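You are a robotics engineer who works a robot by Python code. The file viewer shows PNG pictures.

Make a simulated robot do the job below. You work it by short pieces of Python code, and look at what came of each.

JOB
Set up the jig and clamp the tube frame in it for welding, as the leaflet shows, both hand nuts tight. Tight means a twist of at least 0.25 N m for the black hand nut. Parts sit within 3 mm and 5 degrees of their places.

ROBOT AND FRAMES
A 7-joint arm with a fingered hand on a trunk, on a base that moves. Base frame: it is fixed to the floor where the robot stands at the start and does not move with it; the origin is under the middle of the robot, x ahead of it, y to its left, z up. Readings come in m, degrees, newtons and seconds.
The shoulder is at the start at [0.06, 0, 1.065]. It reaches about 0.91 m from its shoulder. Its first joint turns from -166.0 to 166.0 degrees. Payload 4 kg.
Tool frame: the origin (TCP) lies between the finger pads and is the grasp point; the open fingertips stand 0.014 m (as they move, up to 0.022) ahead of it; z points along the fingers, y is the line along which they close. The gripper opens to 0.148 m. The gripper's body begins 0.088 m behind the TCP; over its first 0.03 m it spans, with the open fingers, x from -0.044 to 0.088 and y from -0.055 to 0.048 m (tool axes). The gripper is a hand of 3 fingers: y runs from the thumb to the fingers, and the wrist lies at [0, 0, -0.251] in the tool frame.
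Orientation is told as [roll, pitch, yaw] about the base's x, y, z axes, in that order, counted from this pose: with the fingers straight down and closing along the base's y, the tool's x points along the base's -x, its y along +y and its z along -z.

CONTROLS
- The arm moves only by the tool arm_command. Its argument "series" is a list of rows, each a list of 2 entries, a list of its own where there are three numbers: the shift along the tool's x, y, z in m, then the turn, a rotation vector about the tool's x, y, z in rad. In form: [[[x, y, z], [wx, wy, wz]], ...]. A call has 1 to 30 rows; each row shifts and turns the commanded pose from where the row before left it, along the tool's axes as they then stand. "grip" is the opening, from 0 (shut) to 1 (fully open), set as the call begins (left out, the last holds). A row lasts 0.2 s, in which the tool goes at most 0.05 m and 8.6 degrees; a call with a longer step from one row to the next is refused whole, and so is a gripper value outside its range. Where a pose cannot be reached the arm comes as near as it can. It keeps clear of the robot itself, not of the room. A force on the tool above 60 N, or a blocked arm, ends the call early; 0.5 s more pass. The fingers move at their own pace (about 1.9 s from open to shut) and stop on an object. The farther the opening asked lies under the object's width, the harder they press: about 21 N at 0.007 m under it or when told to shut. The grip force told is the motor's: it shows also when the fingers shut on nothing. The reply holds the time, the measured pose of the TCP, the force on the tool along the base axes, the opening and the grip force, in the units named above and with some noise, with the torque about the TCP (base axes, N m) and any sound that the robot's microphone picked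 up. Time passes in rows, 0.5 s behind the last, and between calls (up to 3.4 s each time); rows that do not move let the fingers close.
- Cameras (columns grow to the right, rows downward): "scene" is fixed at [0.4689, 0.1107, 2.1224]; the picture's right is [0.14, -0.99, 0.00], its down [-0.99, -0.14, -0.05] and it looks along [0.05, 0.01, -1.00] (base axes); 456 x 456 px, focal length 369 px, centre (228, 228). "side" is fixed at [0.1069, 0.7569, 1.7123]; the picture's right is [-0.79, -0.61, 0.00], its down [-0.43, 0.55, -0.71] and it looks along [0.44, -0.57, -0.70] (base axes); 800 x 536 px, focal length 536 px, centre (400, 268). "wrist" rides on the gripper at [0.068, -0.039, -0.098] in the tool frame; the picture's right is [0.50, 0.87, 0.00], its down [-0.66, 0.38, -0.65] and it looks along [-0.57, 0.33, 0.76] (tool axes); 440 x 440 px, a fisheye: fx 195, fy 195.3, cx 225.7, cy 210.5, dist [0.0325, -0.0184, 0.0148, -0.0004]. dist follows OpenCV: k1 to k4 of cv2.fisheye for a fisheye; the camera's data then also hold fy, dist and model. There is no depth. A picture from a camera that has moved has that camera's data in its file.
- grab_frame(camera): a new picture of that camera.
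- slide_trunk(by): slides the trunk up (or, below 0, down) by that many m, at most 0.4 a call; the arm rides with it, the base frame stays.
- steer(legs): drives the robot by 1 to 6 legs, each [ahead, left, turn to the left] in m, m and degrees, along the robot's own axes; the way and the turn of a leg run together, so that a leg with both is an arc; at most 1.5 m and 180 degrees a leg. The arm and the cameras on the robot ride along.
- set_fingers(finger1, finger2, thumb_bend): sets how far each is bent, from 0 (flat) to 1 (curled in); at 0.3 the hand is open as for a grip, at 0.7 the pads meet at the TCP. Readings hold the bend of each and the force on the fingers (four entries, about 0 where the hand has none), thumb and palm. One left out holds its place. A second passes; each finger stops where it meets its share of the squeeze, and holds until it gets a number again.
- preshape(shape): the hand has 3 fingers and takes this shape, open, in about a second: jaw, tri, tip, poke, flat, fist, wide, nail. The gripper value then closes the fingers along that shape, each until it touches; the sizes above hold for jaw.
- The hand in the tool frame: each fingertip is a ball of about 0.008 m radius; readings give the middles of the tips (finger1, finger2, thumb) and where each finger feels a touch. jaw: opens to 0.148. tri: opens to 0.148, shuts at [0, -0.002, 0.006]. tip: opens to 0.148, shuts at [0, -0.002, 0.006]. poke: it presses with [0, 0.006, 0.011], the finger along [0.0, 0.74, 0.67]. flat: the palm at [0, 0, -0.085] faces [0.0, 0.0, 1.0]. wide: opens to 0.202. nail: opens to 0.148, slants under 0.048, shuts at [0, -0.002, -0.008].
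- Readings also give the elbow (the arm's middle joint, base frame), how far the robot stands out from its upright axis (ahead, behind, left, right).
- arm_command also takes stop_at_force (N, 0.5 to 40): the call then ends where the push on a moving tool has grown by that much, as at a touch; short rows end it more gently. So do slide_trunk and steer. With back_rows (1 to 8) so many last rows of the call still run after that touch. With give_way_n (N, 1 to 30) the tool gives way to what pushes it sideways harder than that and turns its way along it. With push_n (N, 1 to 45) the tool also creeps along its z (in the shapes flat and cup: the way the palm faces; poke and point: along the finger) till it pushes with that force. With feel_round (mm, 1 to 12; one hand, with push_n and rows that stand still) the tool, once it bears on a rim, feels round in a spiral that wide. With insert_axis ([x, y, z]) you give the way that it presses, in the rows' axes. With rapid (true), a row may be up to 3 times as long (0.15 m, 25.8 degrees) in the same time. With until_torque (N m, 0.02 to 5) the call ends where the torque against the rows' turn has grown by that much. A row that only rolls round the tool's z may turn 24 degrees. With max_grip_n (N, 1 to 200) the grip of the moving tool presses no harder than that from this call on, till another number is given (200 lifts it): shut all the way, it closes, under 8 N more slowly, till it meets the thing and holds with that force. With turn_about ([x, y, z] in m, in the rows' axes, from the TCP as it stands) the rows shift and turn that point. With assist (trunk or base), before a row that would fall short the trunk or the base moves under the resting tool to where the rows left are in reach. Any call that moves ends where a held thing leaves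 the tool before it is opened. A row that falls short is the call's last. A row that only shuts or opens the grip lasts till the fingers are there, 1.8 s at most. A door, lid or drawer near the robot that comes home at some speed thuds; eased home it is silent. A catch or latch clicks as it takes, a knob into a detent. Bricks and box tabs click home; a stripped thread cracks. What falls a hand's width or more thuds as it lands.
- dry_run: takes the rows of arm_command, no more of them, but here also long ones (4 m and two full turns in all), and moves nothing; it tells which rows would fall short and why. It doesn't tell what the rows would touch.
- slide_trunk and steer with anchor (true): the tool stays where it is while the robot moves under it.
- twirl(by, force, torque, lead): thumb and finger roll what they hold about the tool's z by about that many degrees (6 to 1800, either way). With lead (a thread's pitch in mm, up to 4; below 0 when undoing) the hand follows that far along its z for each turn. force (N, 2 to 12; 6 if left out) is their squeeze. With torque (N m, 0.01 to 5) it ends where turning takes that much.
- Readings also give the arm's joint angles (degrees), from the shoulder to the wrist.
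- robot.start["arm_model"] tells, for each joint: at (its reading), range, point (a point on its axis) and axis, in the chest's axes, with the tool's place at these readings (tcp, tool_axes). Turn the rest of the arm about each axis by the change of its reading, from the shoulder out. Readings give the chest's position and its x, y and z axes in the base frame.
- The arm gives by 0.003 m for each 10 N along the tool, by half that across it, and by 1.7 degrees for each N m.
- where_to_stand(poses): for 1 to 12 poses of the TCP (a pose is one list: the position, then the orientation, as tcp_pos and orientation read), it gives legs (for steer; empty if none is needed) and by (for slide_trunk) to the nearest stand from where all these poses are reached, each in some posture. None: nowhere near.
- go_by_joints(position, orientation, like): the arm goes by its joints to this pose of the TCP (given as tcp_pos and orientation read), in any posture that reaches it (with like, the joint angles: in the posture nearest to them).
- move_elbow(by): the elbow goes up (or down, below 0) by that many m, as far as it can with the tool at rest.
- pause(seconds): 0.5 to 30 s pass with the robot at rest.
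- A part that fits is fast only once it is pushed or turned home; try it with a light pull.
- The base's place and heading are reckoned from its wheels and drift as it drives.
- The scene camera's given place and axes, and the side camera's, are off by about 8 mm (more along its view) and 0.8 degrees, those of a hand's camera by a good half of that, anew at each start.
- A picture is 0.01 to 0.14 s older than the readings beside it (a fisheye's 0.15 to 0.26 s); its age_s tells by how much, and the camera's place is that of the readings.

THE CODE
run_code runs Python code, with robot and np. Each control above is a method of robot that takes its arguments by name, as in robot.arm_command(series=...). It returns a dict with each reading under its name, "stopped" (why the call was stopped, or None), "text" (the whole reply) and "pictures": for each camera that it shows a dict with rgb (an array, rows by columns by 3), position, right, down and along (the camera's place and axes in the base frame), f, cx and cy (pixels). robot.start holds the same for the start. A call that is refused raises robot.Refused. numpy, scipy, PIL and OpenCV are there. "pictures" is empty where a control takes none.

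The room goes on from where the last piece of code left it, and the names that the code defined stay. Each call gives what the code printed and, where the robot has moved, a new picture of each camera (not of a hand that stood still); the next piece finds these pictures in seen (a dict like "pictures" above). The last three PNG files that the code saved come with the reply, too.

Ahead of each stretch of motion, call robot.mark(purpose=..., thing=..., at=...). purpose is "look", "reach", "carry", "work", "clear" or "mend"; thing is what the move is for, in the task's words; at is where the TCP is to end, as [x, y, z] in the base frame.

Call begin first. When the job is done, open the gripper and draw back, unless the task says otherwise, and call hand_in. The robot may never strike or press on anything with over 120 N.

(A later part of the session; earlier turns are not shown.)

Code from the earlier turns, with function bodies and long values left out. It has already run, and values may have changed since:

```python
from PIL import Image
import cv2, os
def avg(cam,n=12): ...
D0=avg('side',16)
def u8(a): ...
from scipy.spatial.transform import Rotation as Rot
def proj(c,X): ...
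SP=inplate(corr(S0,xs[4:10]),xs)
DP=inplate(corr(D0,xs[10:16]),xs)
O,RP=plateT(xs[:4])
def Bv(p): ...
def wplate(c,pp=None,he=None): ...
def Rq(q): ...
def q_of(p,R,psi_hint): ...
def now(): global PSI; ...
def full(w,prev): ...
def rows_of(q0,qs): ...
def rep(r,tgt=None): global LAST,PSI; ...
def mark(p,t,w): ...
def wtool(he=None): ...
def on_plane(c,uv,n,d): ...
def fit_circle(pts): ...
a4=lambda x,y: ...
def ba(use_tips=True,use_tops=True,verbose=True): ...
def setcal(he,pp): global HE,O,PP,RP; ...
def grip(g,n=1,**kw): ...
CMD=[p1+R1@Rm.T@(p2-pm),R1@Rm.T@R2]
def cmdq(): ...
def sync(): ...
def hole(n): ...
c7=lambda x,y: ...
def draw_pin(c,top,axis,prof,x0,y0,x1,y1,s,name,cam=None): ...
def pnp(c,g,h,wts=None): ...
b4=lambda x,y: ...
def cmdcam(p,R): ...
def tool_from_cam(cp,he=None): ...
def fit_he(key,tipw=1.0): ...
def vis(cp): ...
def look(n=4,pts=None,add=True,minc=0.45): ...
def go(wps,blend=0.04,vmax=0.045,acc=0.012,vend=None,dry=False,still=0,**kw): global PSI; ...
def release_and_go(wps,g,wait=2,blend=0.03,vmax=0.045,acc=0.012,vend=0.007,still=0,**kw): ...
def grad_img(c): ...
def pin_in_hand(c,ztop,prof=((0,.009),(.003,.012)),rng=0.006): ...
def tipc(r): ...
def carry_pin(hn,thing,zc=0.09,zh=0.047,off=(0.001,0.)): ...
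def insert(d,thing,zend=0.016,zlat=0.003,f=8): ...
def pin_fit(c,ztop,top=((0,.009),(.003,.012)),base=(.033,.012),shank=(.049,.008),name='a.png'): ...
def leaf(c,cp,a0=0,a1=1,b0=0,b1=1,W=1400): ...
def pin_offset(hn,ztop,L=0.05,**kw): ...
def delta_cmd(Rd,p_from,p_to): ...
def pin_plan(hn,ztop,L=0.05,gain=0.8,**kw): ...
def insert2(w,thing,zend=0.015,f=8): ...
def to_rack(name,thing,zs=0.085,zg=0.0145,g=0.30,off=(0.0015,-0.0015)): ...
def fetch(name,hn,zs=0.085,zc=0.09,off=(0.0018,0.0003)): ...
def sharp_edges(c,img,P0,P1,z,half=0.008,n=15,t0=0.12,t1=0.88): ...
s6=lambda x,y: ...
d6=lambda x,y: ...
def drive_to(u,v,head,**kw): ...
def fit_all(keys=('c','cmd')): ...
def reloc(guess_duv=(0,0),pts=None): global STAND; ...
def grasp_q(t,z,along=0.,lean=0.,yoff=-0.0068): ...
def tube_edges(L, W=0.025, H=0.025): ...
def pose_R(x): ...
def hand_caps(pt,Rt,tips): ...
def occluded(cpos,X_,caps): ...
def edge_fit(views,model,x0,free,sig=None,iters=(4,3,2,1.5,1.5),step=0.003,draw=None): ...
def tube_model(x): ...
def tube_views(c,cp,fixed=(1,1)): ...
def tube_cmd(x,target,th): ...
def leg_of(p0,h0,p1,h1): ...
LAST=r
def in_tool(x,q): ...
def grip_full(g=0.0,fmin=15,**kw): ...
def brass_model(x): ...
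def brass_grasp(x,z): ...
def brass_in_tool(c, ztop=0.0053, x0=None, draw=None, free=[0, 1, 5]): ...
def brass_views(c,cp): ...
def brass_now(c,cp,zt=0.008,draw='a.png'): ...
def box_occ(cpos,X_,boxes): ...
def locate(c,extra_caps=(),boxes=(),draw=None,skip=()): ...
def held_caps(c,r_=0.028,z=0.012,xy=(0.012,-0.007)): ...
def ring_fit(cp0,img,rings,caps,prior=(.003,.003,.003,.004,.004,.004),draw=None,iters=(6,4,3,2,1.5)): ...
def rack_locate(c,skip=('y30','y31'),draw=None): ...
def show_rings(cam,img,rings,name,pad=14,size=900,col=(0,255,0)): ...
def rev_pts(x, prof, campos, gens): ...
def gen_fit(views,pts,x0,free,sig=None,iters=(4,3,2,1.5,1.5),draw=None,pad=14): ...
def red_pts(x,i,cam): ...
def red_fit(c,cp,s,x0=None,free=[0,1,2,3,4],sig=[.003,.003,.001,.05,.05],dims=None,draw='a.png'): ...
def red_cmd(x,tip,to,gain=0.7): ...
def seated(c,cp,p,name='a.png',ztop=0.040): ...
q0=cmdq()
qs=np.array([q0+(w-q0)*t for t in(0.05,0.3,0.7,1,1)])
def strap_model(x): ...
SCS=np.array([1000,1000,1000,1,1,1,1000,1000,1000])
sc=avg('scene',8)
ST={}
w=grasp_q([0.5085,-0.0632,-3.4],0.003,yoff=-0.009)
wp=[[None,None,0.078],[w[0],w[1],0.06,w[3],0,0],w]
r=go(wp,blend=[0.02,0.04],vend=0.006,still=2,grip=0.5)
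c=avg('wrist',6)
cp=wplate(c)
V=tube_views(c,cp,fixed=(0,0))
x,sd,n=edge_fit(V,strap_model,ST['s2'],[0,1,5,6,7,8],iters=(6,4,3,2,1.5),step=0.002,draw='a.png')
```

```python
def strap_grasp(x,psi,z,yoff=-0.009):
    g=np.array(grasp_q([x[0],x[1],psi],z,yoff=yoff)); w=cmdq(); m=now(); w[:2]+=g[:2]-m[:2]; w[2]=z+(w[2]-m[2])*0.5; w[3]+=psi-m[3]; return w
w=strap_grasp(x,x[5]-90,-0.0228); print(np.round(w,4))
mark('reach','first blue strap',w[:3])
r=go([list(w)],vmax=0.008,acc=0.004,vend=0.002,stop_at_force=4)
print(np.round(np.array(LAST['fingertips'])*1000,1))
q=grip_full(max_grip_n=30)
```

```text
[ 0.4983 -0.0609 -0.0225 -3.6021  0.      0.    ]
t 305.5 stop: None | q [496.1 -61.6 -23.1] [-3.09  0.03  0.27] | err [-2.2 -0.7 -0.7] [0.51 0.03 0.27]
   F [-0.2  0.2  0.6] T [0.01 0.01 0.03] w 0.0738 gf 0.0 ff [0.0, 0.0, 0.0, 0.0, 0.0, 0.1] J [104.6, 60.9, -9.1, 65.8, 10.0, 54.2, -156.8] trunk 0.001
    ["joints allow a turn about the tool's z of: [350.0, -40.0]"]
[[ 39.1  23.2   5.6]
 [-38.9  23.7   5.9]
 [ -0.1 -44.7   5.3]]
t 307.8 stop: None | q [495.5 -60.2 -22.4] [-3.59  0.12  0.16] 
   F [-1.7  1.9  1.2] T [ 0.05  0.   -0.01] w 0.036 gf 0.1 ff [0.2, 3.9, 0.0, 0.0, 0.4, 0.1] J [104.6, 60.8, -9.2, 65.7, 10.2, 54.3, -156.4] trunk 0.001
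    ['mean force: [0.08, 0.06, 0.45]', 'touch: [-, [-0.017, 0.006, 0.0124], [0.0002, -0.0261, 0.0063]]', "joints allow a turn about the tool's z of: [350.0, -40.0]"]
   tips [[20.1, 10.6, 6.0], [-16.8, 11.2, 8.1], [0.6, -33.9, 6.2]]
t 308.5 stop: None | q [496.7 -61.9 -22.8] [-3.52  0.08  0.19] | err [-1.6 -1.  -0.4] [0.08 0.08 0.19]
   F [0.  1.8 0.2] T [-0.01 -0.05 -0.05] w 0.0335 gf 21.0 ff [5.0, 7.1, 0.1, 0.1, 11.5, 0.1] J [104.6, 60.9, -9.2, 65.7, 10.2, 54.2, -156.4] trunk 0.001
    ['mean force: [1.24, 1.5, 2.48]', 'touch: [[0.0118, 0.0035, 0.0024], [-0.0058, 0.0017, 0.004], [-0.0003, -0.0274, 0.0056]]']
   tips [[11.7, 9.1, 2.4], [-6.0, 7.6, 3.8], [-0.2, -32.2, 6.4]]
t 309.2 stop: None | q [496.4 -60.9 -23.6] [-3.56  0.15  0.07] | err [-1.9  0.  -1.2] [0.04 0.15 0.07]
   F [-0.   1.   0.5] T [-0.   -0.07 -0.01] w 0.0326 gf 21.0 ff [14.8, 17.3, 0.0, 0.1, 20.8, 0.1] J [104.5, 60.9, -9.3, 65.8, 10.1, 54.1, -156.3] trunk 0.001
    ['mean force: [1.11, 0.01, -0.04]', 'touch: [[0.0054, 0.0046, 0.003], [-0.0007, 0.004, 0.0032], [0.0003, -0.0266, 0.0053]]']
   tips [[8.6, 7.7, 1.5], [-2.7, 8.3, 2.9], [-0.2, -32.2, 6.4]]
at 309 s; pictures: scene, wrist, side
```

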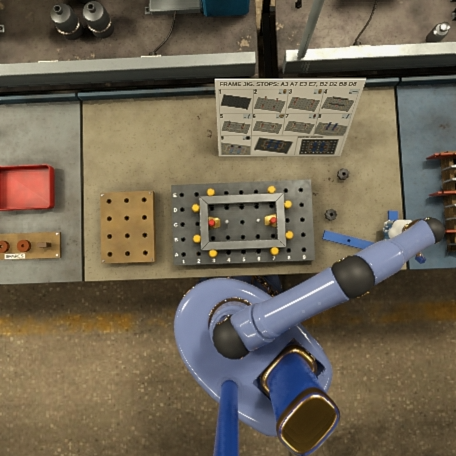

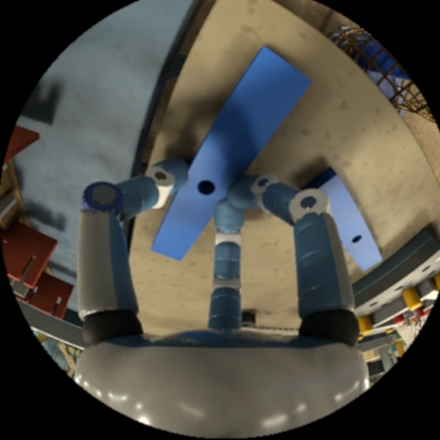

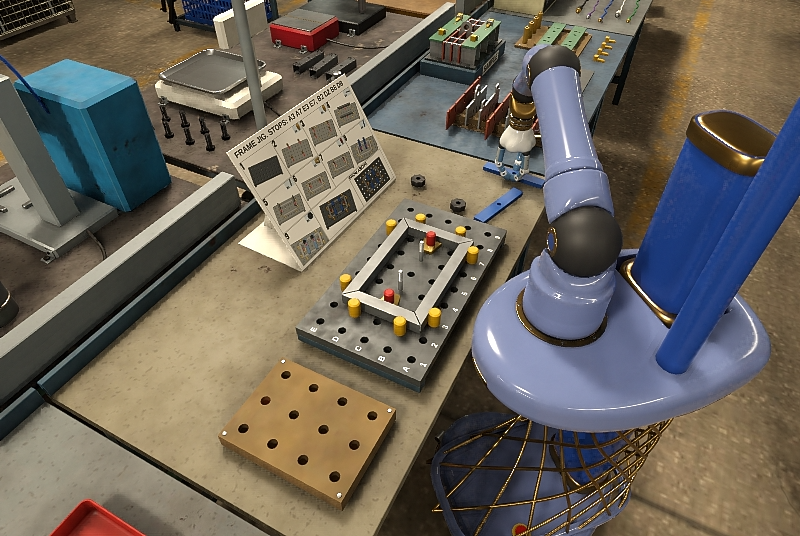

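```python
def strap_now(c,cp,x0=None,free=[0,1,2,3,4,5],fixed=(1,0),draw='a.png',extra=[]):
    pt,Rt=tool_from_cam(cp); V=tube_views(c,cp,fixed=fixed); caps,_=hand_caps(pt,Rt,LAST['fingertips']); V[0]=(cp,c['rgb'],[(a,b,0.0115) for a,b,_ in caps]+extra,0.4)
    if x0 is None:
        R=Rt@SIT[1]; x0=np.r_[pt+Rt@SIT[0],Rot.from_matrix(R).as_euler('xyz',degrees=True),STD]
    x,sd,n=edge_fit(V,strap_model,x0,free,sig=np.array([.004,.004,.003,10,5,5,.002,.001,.001])[free],iters=(6,4,3,2,1.5),step=0.002,draw=draw)
    it=(Rt.T@(x[:3]-pt),Rt.T@pose_R(x)); print('  strap',np.round(x*SCS,1),n,'sd',np.round(sd*SCS[free],2),'in tool',np.round(it[0]*1000,1)); return x,it
STD=[0.172,0.030,0.0055]
c=avg('wrist',6); cp=wplate(c); x0=x.copy(); x0[6:]=STD
xs,SIT=strap_now(c,cp,x0,fixed=(0,0))
s=avg('side',6); p=proj(DP,np.array([[0.507,-0.063,-0.028]]))[0].astype(int); Image.fromarray(cv2.resize(u8(s['rgb'])[p[1]-35:p[1]+25,p[0]-45:p[0]+45],None,fx=12,fy=12,interpolation=cv2.INTER_CUBIC)).save('b.png')
```

```text
strap [507.9 -62.4 -28.5   1.3   0.1  86.5 172.   30.    5.5] [197] sd [0.04 0.05 0.1  0.47 0.09 0.04] in tool [  0.8 -11.6   4.9]
at 309 s; pictures: a.png, b.png
```

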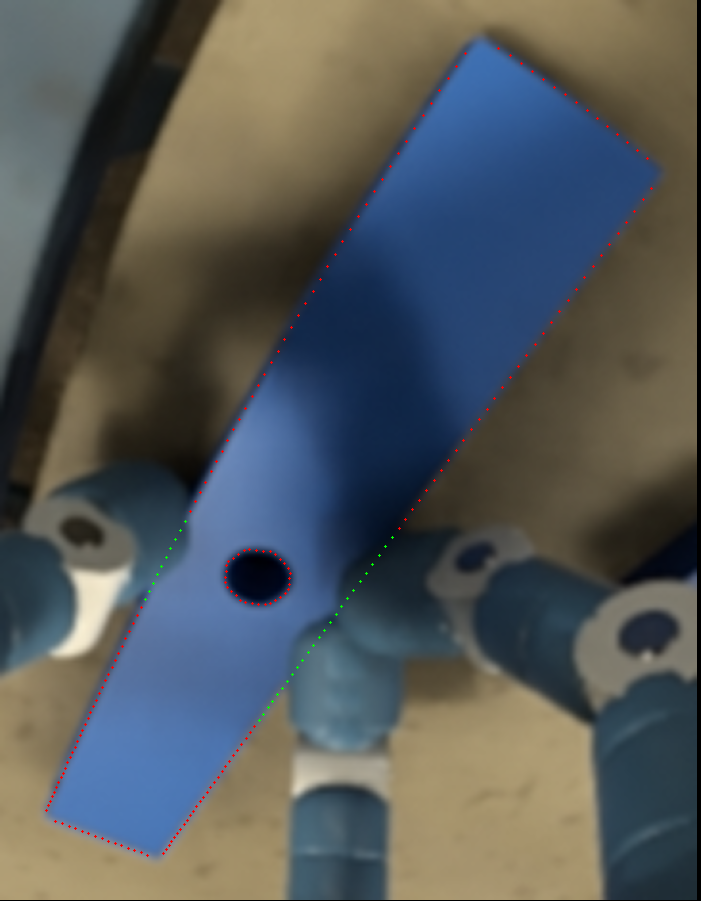

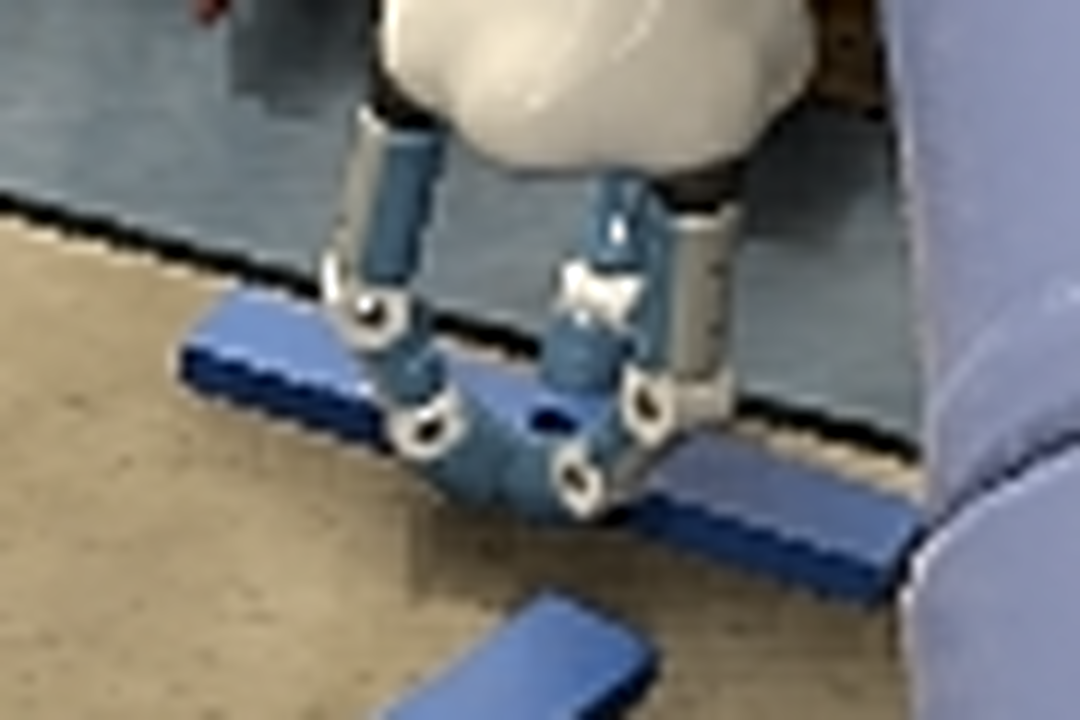

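```python
mark('carry','first blue strap',[-0.0616,0,0.042])
r=go([[None,None,-0.010]],vmax=0.006,acc=0.003,still=3)
print(np.round(np.array(LAST['fingertips'])*1000,1))
c=avg('wrist',4); cp=wplate(c); xs,SIT=strap_now(c,cp,fixed=(0,0))
```

```text
t 310.7 stop: None | q [496.7 -62.   -9.2] [-3.57  0.03  0.29] | err [-1.6 -1.1  0.8] [0.03 0.03 0.29]
   F [ 0.   0.2 -4.8] T [ 0.01  0.04 -0.03] w 0.0325 gf 21.0 ff [0.1, 18.9, 0.0, 0.1, 20.2, 0.0] J [104.6, 59.7, -9.2, 65.7, 9.9, 55.5, -156.3] trunk 0.001
    ['mean force: [-0.16, -0.01, -4.82]', 'touch: [-, [-0.001, 0.005, 0.0032], [-0.0001, -0.0266, 0.0047]]', "joints allow a turn about the tool's z of: [350.0, -40.0]"]
[[  8.6   7.7   1.5]
 [ -2.7   8.3   2.9]
 [ -0.2 -32.2   6.4]]
  strap [508.4 -64.  -14.6   3.3  -1.5  88.1 172.   30.    5.5] [195] sd [0.04 0.06 0.1  0.59 0.1  0.04] in tool [  1.3 -11.8   5.3]
at 311 s; pictures: scene, wrist, side, a.png
```

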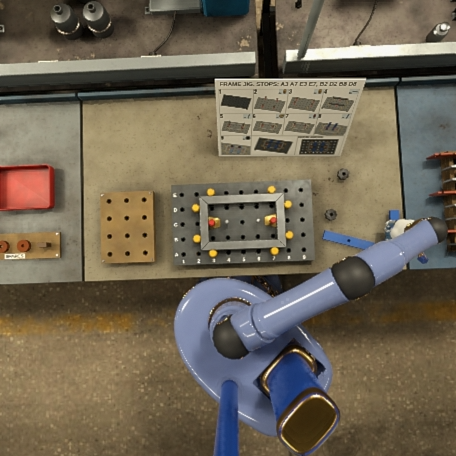

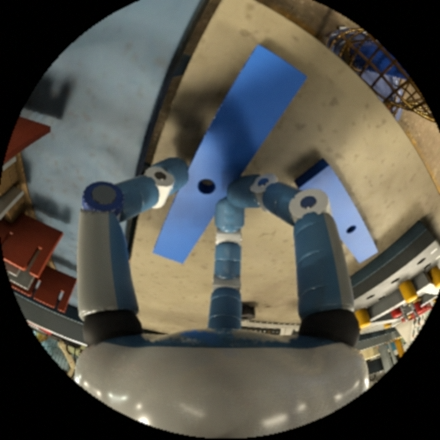

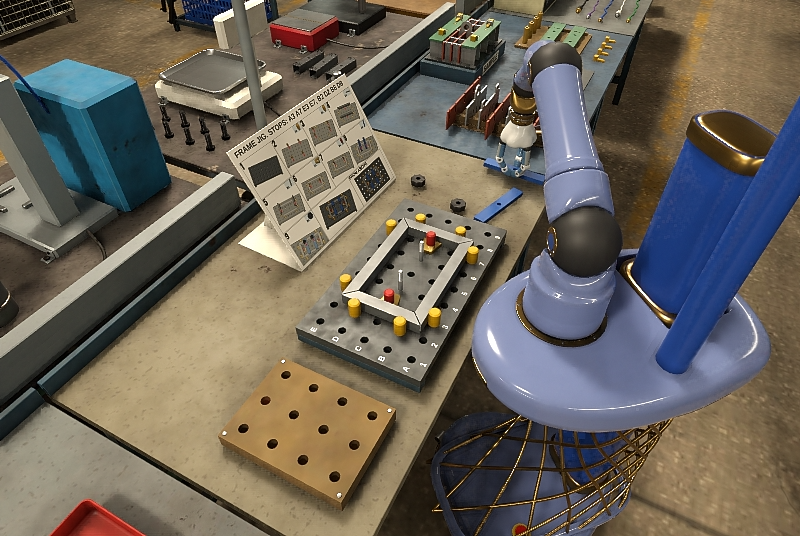

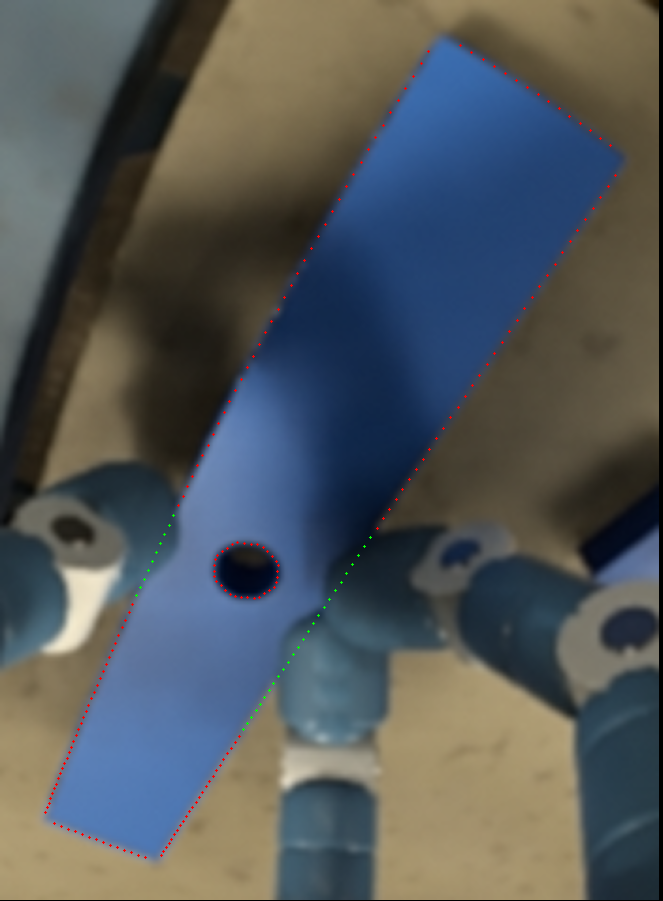

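```python
r=robot.pause(seconds=2.0); rep(r); print(np.round(np.array(LAST['fingertips'])*1000,1))
c=avg('wrist',4); cp=wplate(c); xs,SIT=strap_now(c,cp,fixed=(0,0),draw=None)
```

```text
t 312.7 stop: None | q [496.7 -61.9  -9.3] [-3.56  0.03  0.29] 
   F [-0.3 -0.1 -4. ] T [ 0.03  0.   -0.02] w 0.0325 gf 20.5 ff [0.1, 19.3, 0.1, 0.1, 20.6, 0.0] J [104.6, 59.7, -9.2, 65.7, 9.9, 55.5, -156.3] trunk 0.001
    ['mean force: [-0.08, 0.2, -4.71]', 'touch: [-, [-0.0007, 0.004, 0.0039], [-0.0005, -0.0273, 0.0048]]']
[[  8.6   7.7   1.5]
 [ -2.7   8.3   2.9]
 [ -0.2 -32.2   6.4]]
  strap [508.4 -63.9 -14.7   3.2  -1.4  87.9 172.   30.    5.5] [196] sd [0.04 0.06 0.1  0.61 0.1  0.04] in tool [  1.3 -11.8   5.3]
at 313 s; pictures: scene, wrist, side
```

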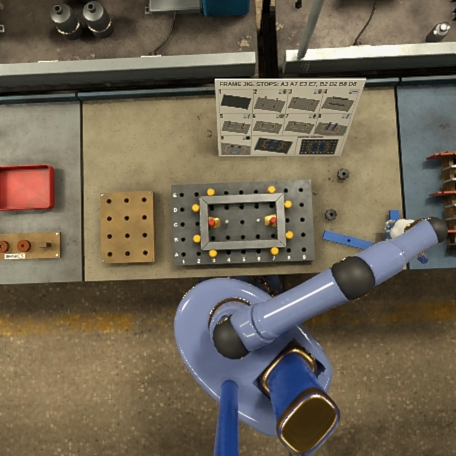

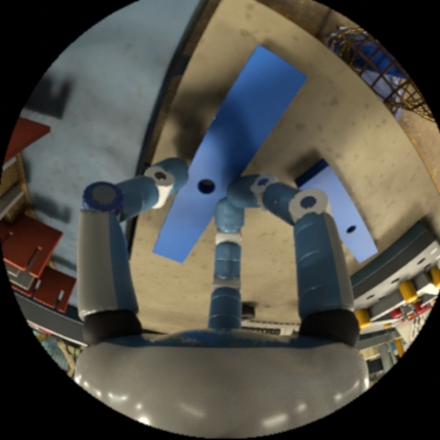

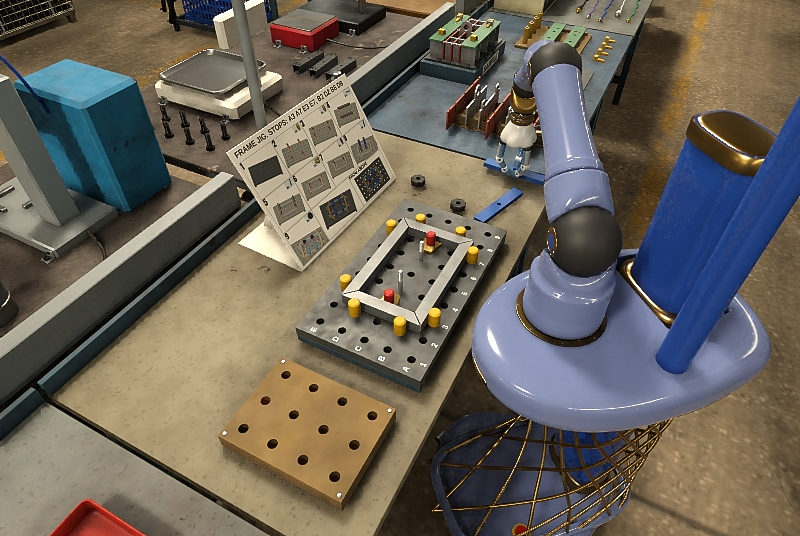

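```python
wp=[[None,None,0.089],[-0.0622,0.0032,0.089,-2.0,0,0],[None,None,0.080]]
go(wp,blend=[0.06,0.008],vmax=0.04,acc=0.007,vend=0.004,still=2,dry=True)
mark('carry','first blue strap',[-0.0618,0,0.042])
r=go(wp,blend=[0.06,0.008],vmax=0.04,acc=0.007,vend=0.004,still=2)
def strap_box(x):
    R=pose_R(x); return [(x[:3]+R@np.array([-0.08,s_,-0.005]),x[:3]+R@np.array([0.08,s_,-0.005]),0.011) for s_ in(-0.008,0.008)]
def strap_pred(cp):
    pt,Rt=tool_from_cam(cp); return np.r_[pt+Rt@SIT[0],Rot.from_matrix(Rt@SIT[1]).as_euler('xyz',degrees=True),STD]
REDC=[(np.array([s_,0,0.01]),np.array([s_,0,0.034]),0.012) for s_ in(-.1,.1)]+[(np.array([s_*0.085,-0.008,0.003]),np.array([s_*0.085,0.008,0.003]),0.014) for s_ in(-1,1)]
c=avg('wrist',6); cp,qv=locate(c,strap_box(strap_pred(wplate(c)))+REDC,skip=('C3','C7'),draw='b.png'); xs,SIT=strap_now(c,cp,fixed=(1,0))
```

```text
26 every row is in reach
fingertips at the last pose, as now bent (base frame): [[0.562, 0.172, 0.975], [0.572, 0.174, 0.974], [0.575, 0.134, 0.971]]
t 318.0 stop: None | q [-64.4   2.5  78.5] [-1.74 -0.19 -0.1 ] | err [-2.2 -0.7 -1.5] [ 0.26 -0.19 -0.1 ]
   F [ 0.4  0.  -5.6] T [-0.02  0.08 -0.03] w 0.0324 gf 21.0 ff [0.0, 22.2, 0.0, 0.0, 21.5, 0.0] J [41.3, 12.7, 1.0, 133.0, -0.5, 34.5, -83.0] trunk 0.001
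    ['mean force: [0.25, 0.03, -4.66]', 'touch: [-, [-0.0019, 0.0054, 0.0037], [0.0, -0.0278, 0.0043]]', "joints allow a turn about the tool's z of: [320.0, -150.0]"]
  locate n 349 vis [-63.8   1.8  78.9] [-1.8  -0.27  0.02] vis-cmd [-1.6 -1.4 -1.1] vis-read [ 0.7 -0.7  0.4]
  strap [-51.7   0.1  73.1   3.   -4.   89.5 172.   30.    5.5] [196, 92] sd [0.04 0.07 0.09 0.49 0.09 0.04] in tool [  1.2 -12.1   5.7]
at 318 s; pictures: scene, wrist, side, b.png, a.png
```

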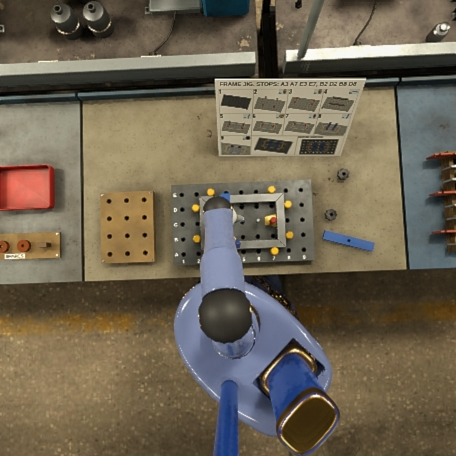

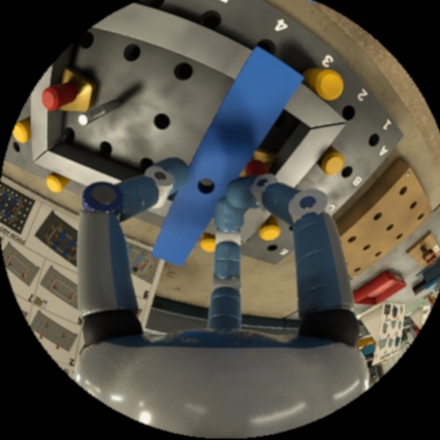

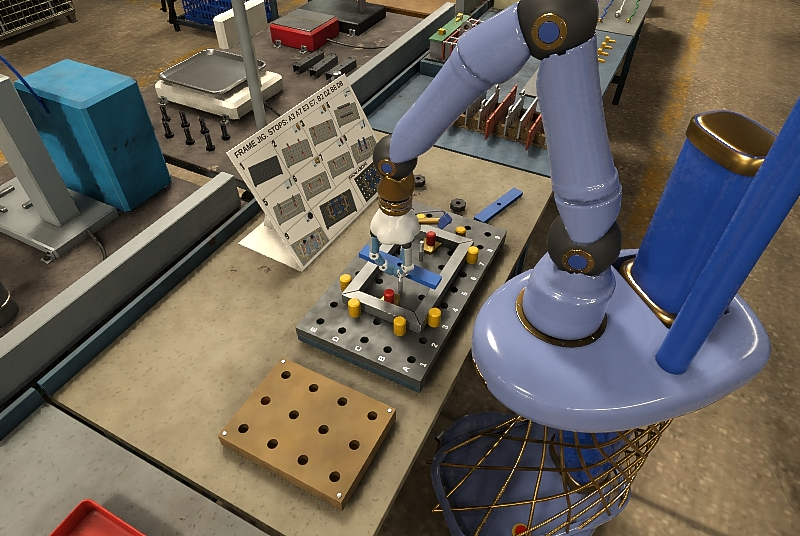

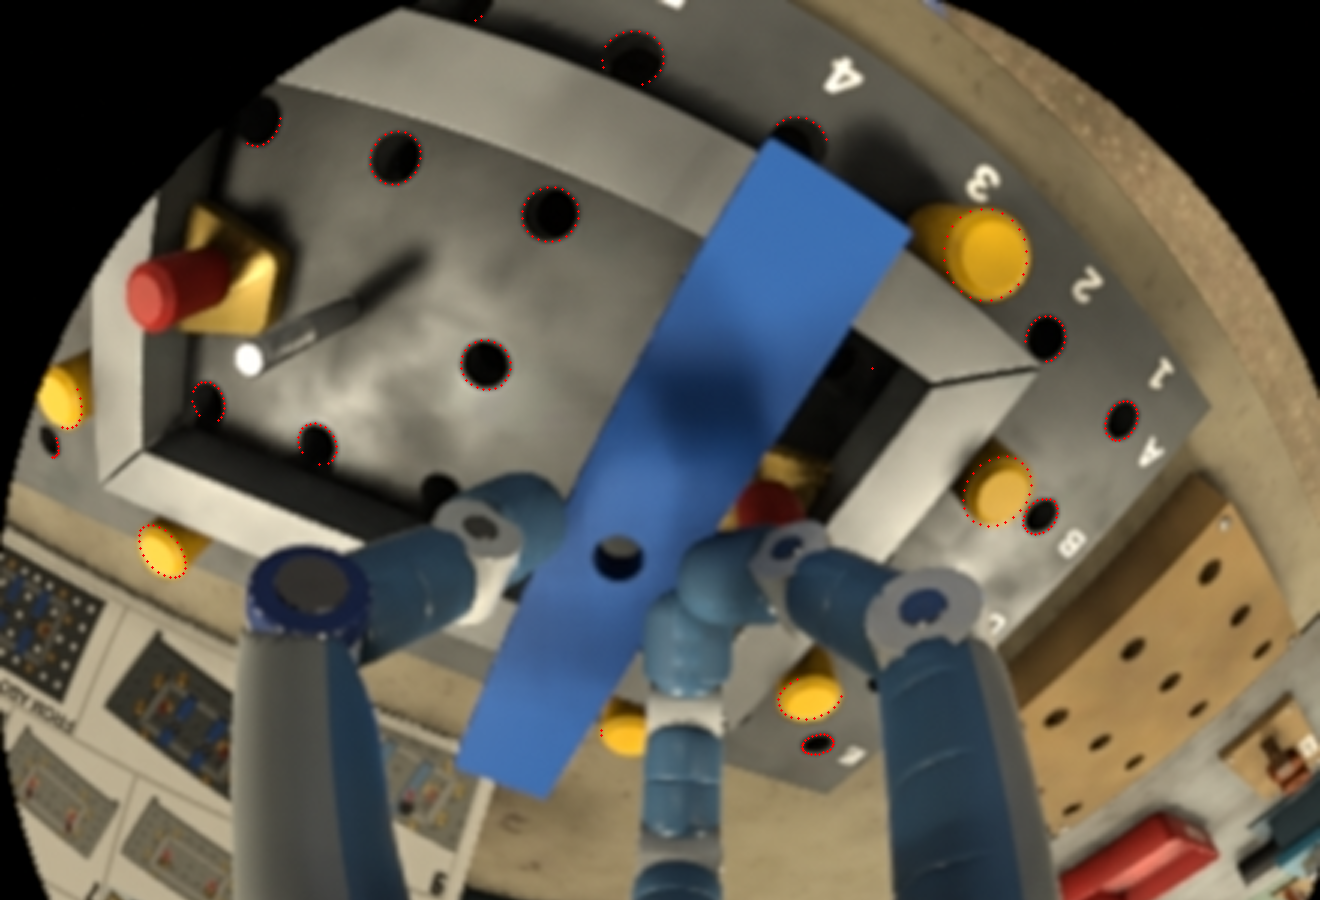

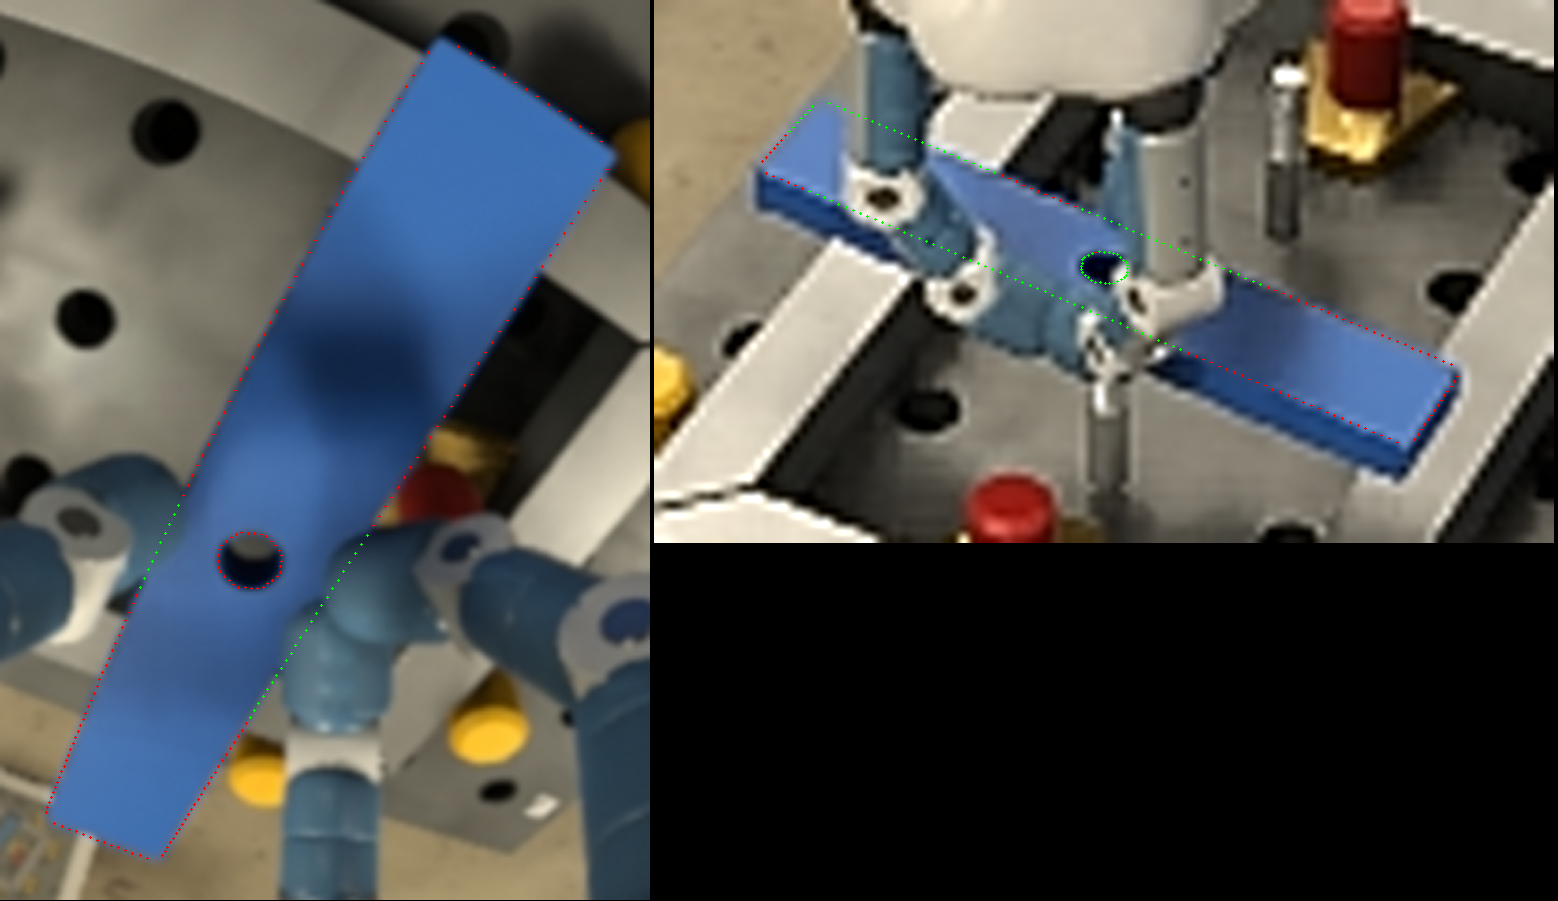

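```python
def strap_cmd(x,to,yaw,gain=1.0):
    Rd=Rot.from_euler('z',yaw,degrees=True).as_matrix()@pose_R(x).T; Rd=Rot.from_rotvec(Rot.from_matrix(Rd).as_rotvec()*gain).as_matrix()
    b=x[:3]+pose_R(x)@[0,0,-0.012]; w=delta_cmd(Rd,b,to); print('  hole bottom',np.round(b*1000,1),'move',np.round((w-cmdq())[:3]*1000,1),np.round(w[3:],1)); return w
show_rings(cp,c['rgb'],[(0.05,0,0.054,0.005),(0.05,0,0.0,0.005),(0.1,0,0.040,0.0073),(0.1,0,0.037,0.0103),(0.1,0,0.010,0.0103)],'b.png')
w=strap_cmd(xs,[-0.05,0,0.0565],90,0.9)
mark('carry','first blue strap',[-0.0618,0,0.042])
r=go([list(w)],vmax=0.003,acc=0.002,vend=0.002,still=2)
c=avg('wrist',6); cp,qv=locate(c,strap_box(strap_pred(wplate(c)))+REDC,skip=('C3','C7')); xs,SIT=strap_now(c,cp,fixed=(1,0)); w=strap_cmd(xs,[-0.05,0,0.055],90)
```

```text
hole bottom [-52.3   1.   61.2] move [ 1.4  0.1 -5.3] [-1.7 -3.6 -2.7]
t 320.5 stop: None | q [-61.6   2.3  73.1] [-1.44 -3.67 -2.84] | err [-0.9 -1.  -1.5] [ 0.23 -0.11 -0.12]
   F [ 0.7  0.8 -4.9] T [-0.01  0.07 -0.05] w 0.0323 gf 21.2 ff [0.0, 22.5, 0.0, 0.0, 22.0, 0.0] J [39.0, 15.6, 0.2, 130.1, -3.9, 38.3, -79.1] trunk 0.001
    ['mean force: [-0.28, -0.06, -4.42]', 'touch: [-, [-0.0015, 0.0042, 0.0042], [0.0, -0.0284, 0.0061]]', "joints allow a turn about the tool's z of: [320.0, -150.0]"]
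  locate n 363 vis [-62.4   1.2  73.5] [-1.5  -3.77 -2.69] vis-cmd [-1.7 -2.1 -1.2] vis-read [-0.8 -1.1  0.4]
  strap [-50.   -0.5  68.3   0.5  -0.3  89.5 172.   30.    5.5] [197, 92] sd [0.04 0.08 0.1  0.52 0.09 0.04] in tool [  1.  -12.2   5.9]
  hole bottom [-50.1  -0.4  56.3] move [-0.1  0.4 -1.4] [-1.2 -3.8 -3.2]
at 321 s; pictures: scene, wrist, side, b.png, a.png
```

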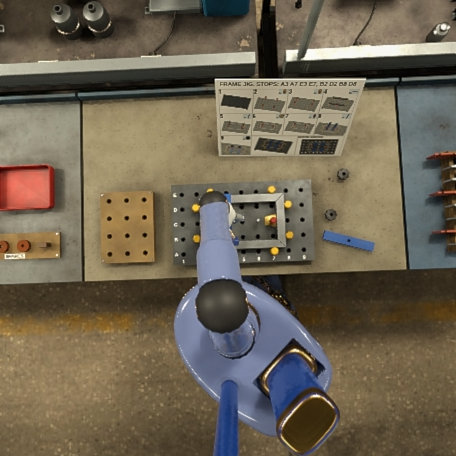

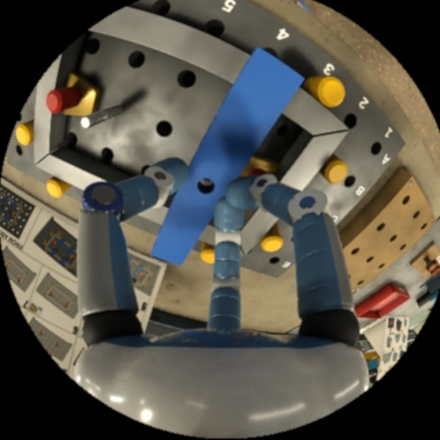

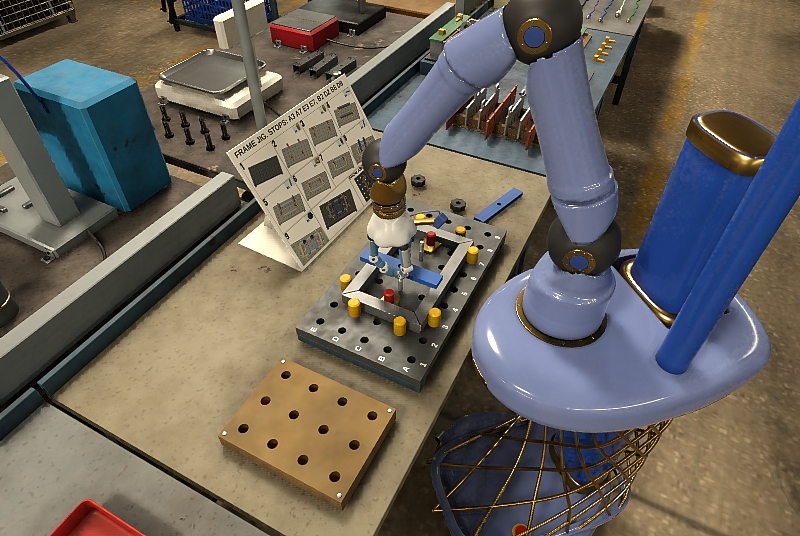

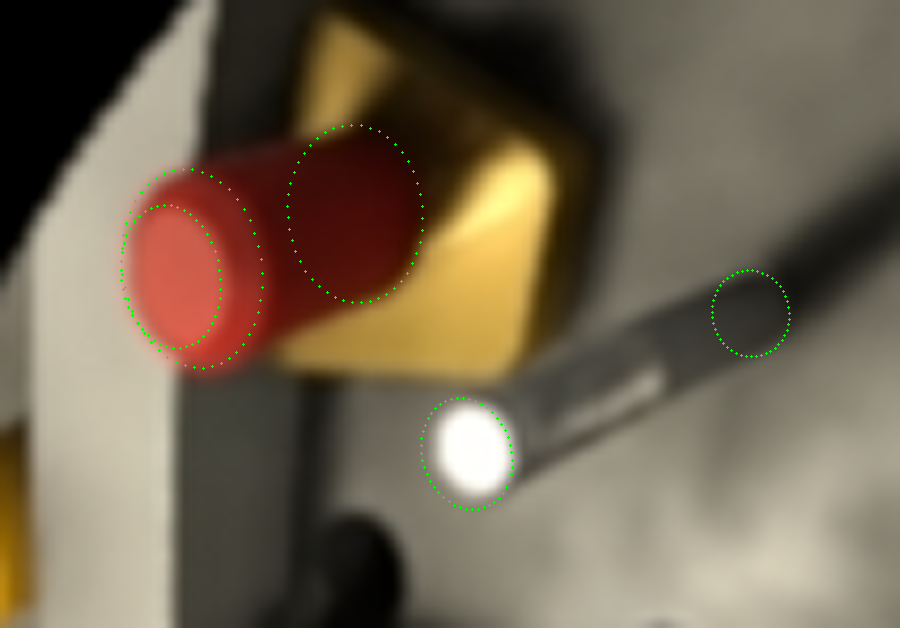

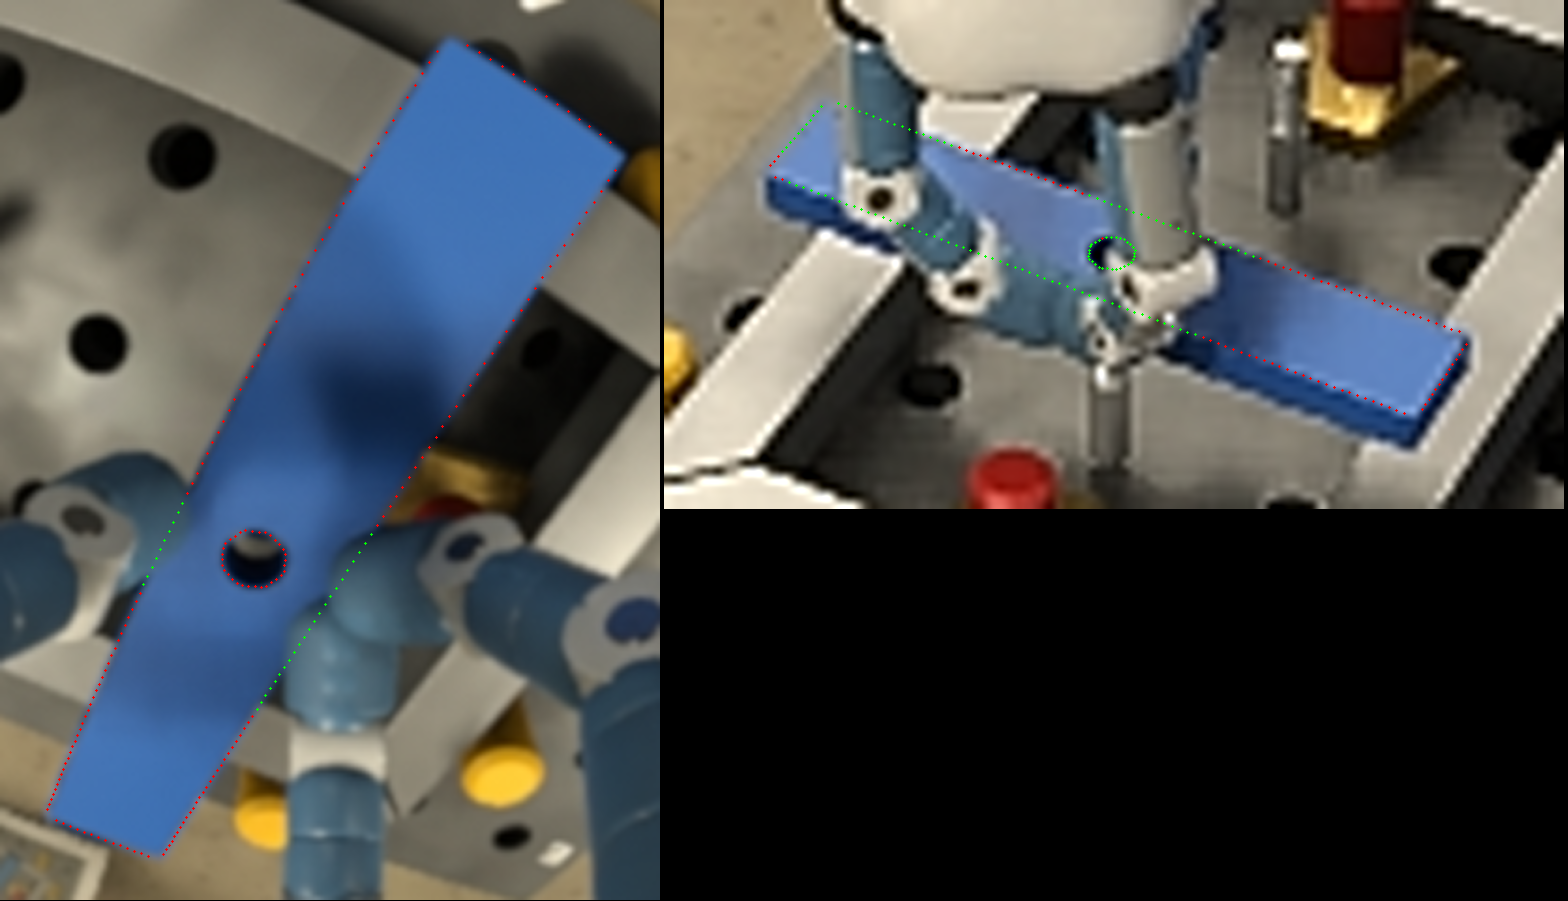

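```python
w2=w.copy(); w2[2]-=0.0315
mark('carry','first blue strap',w2[:3])
r=go([list(w),list(w2)],blend=0.0005,vmax=0.004,acc=0.002,vend=0.0015,stop_at_force=5)
c=avg('wrist',6); cp,qv=locate(c,strap_box(strap_pred(wplate(c)))+REDC,skip=('C3','C7')); xs,SIT=strap_now(c,cp,fixed=(1,0))
```

```text
t 323.0 stop: None | q [-63.    1.2  43.3] [-0.93 -3.76 -3.1 ] | err [-2.1 -2.5  1.5] [0.24 0.04 0.11]
   F [-0.3 -0.1 -1.6] T [-0.02  0.05  0.01] w 0.0323 gf 20.9 ff [0.0, 22.7, 0.0, 0.0, 22.4, 0.0] J [38.4, 20.4, -0.1, 131.1, -5.1, 32.6, -78.1] trunk 0.001
    ['touch: [-, [-0.0005, 0.0039, 0.0044], [0.0001, -0.0282, 0.0056]]', "joints allow a turn about the tool's z of: [310.0, -150.0]"]
  locate n 305 vis [-62.3   1.1  42.6] [-1.01 -3.72 -3.03] vis-cmd [-1.5 -2.7  0.9] vis-read [ 0.6 -0.1 -0.7]
  strap [-50.   -0.5  37.3  -0.4  -0.   89.8 172.   30.    5.5] [195, 99] sd [0.04 0.07 0.1  0.52 0.1  0.04] in tool [  1.  -12.1   6. ]
at 323 s; pictures: scene, wrist, side, a.png
```

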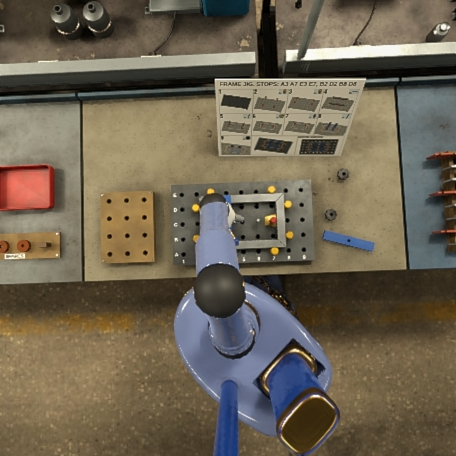

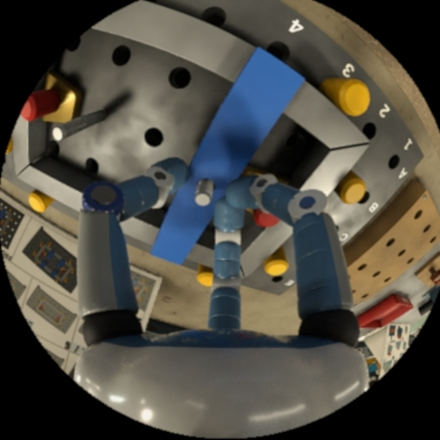

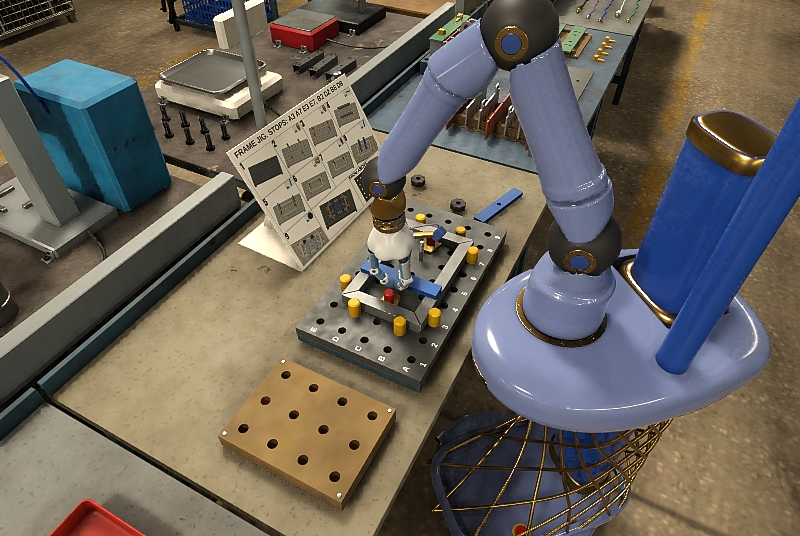

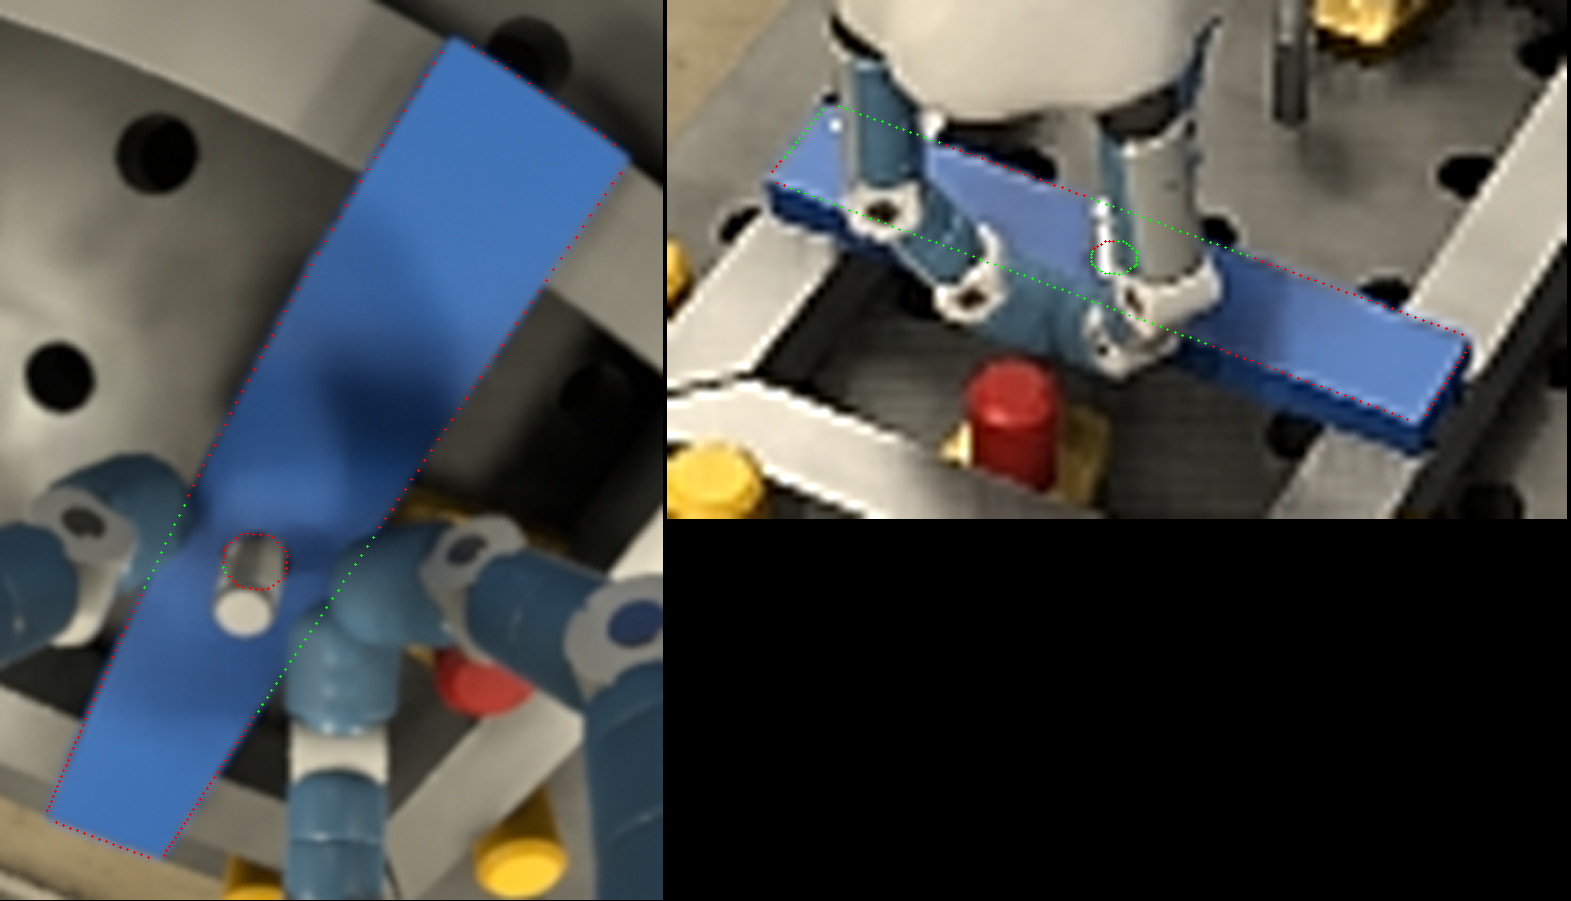

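```python
def leaned(w,deg):
    R=Rq(np.array(w,float))@Rot.from_euler('x',deg,degrees=True).as_matrix(); return q_of(Bv(np.array(w[:3],float)),RP@R,w[3])
g1=leaned(grasp_q([0.3582,-0.0753,-106.6],0.003,yoff=-0.0115),2.0); print(np.round(g1,4))
cq=cmdq(); wp=[[None,None,0.085],[g1[0]-0.02,g1[1]+0.003,0.075,g1[3],g1[4],g1[5]],[g1[0],g1[1],0.03],list(g1)]
wp=[[None,None,0.085],[g1[0],g1[1],0.075,g1[3],g1[4],g1[5]],list(g1)]
go(wp,blend=[0.015,0.04],vend=0.006,still=2,dry=True)
mark('clear','first blue strap',cq[:3]+[0,0,0.04])
q=grip(0.47,n=1)
c=avg('wrist',4); cp,qv=locate(c,strap_box(xs)+REDC,skip=('C3','C7')); x_,_=strap_now(c,cp,xs,fixed=(1,0),draw=None)
```

```text
[   0.3615   -0.0643    0.003  -106.6      -1.9166    0.5714]
22 every row is in reach
fingertips at the last pose, as now bent (base frame): [[0.586, -0.256, 0.898], [0.584, -0.267, 0.896], [0.545, -0.26, 0.895]]
t 324.9 stop: None | q [-61.9   1.9  41.2] [-0.94 -3.69 -3.36] 
   F [ 0.9 -0.1 -0.3] T [ 0.02 -0.01  0.  ] w 0.0699 gf 0.1 ff [0.1, 0.0, 0.1, 0.2, 0.0, 0.0] J [38.3, 20.6, -0.2, 131.1, -5.2, 32.5, -77.9] trunk 0.001
    ['mean force: [-0.05, 0.24, 0.11]', "joints allow a turn about the tool's z of: [310.0, -150.0]"]
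   tips [[37.7, 20.4, 5.0], [-36.4, 21.4, 6.1], [0.5, -42.7, 5.6]]
  locate n 296 vis [-62.3   1.1  41.1] [-1.04 -3.68 -3.13] vis-cmd [-1.5 -2.6 -0.6] vis-read [-0.4 -0.8 -0.1]
  strap [-49.7  -0.4  36.8   0.4   0.2  89.9 172.   30.    5.5] [234, 150] sd [0.03 0.07 0.08 0.42 0.08 0.03] in tool [  1.  -12.4   5.1]
at 325 s; pictures: scene, wrist, side
```

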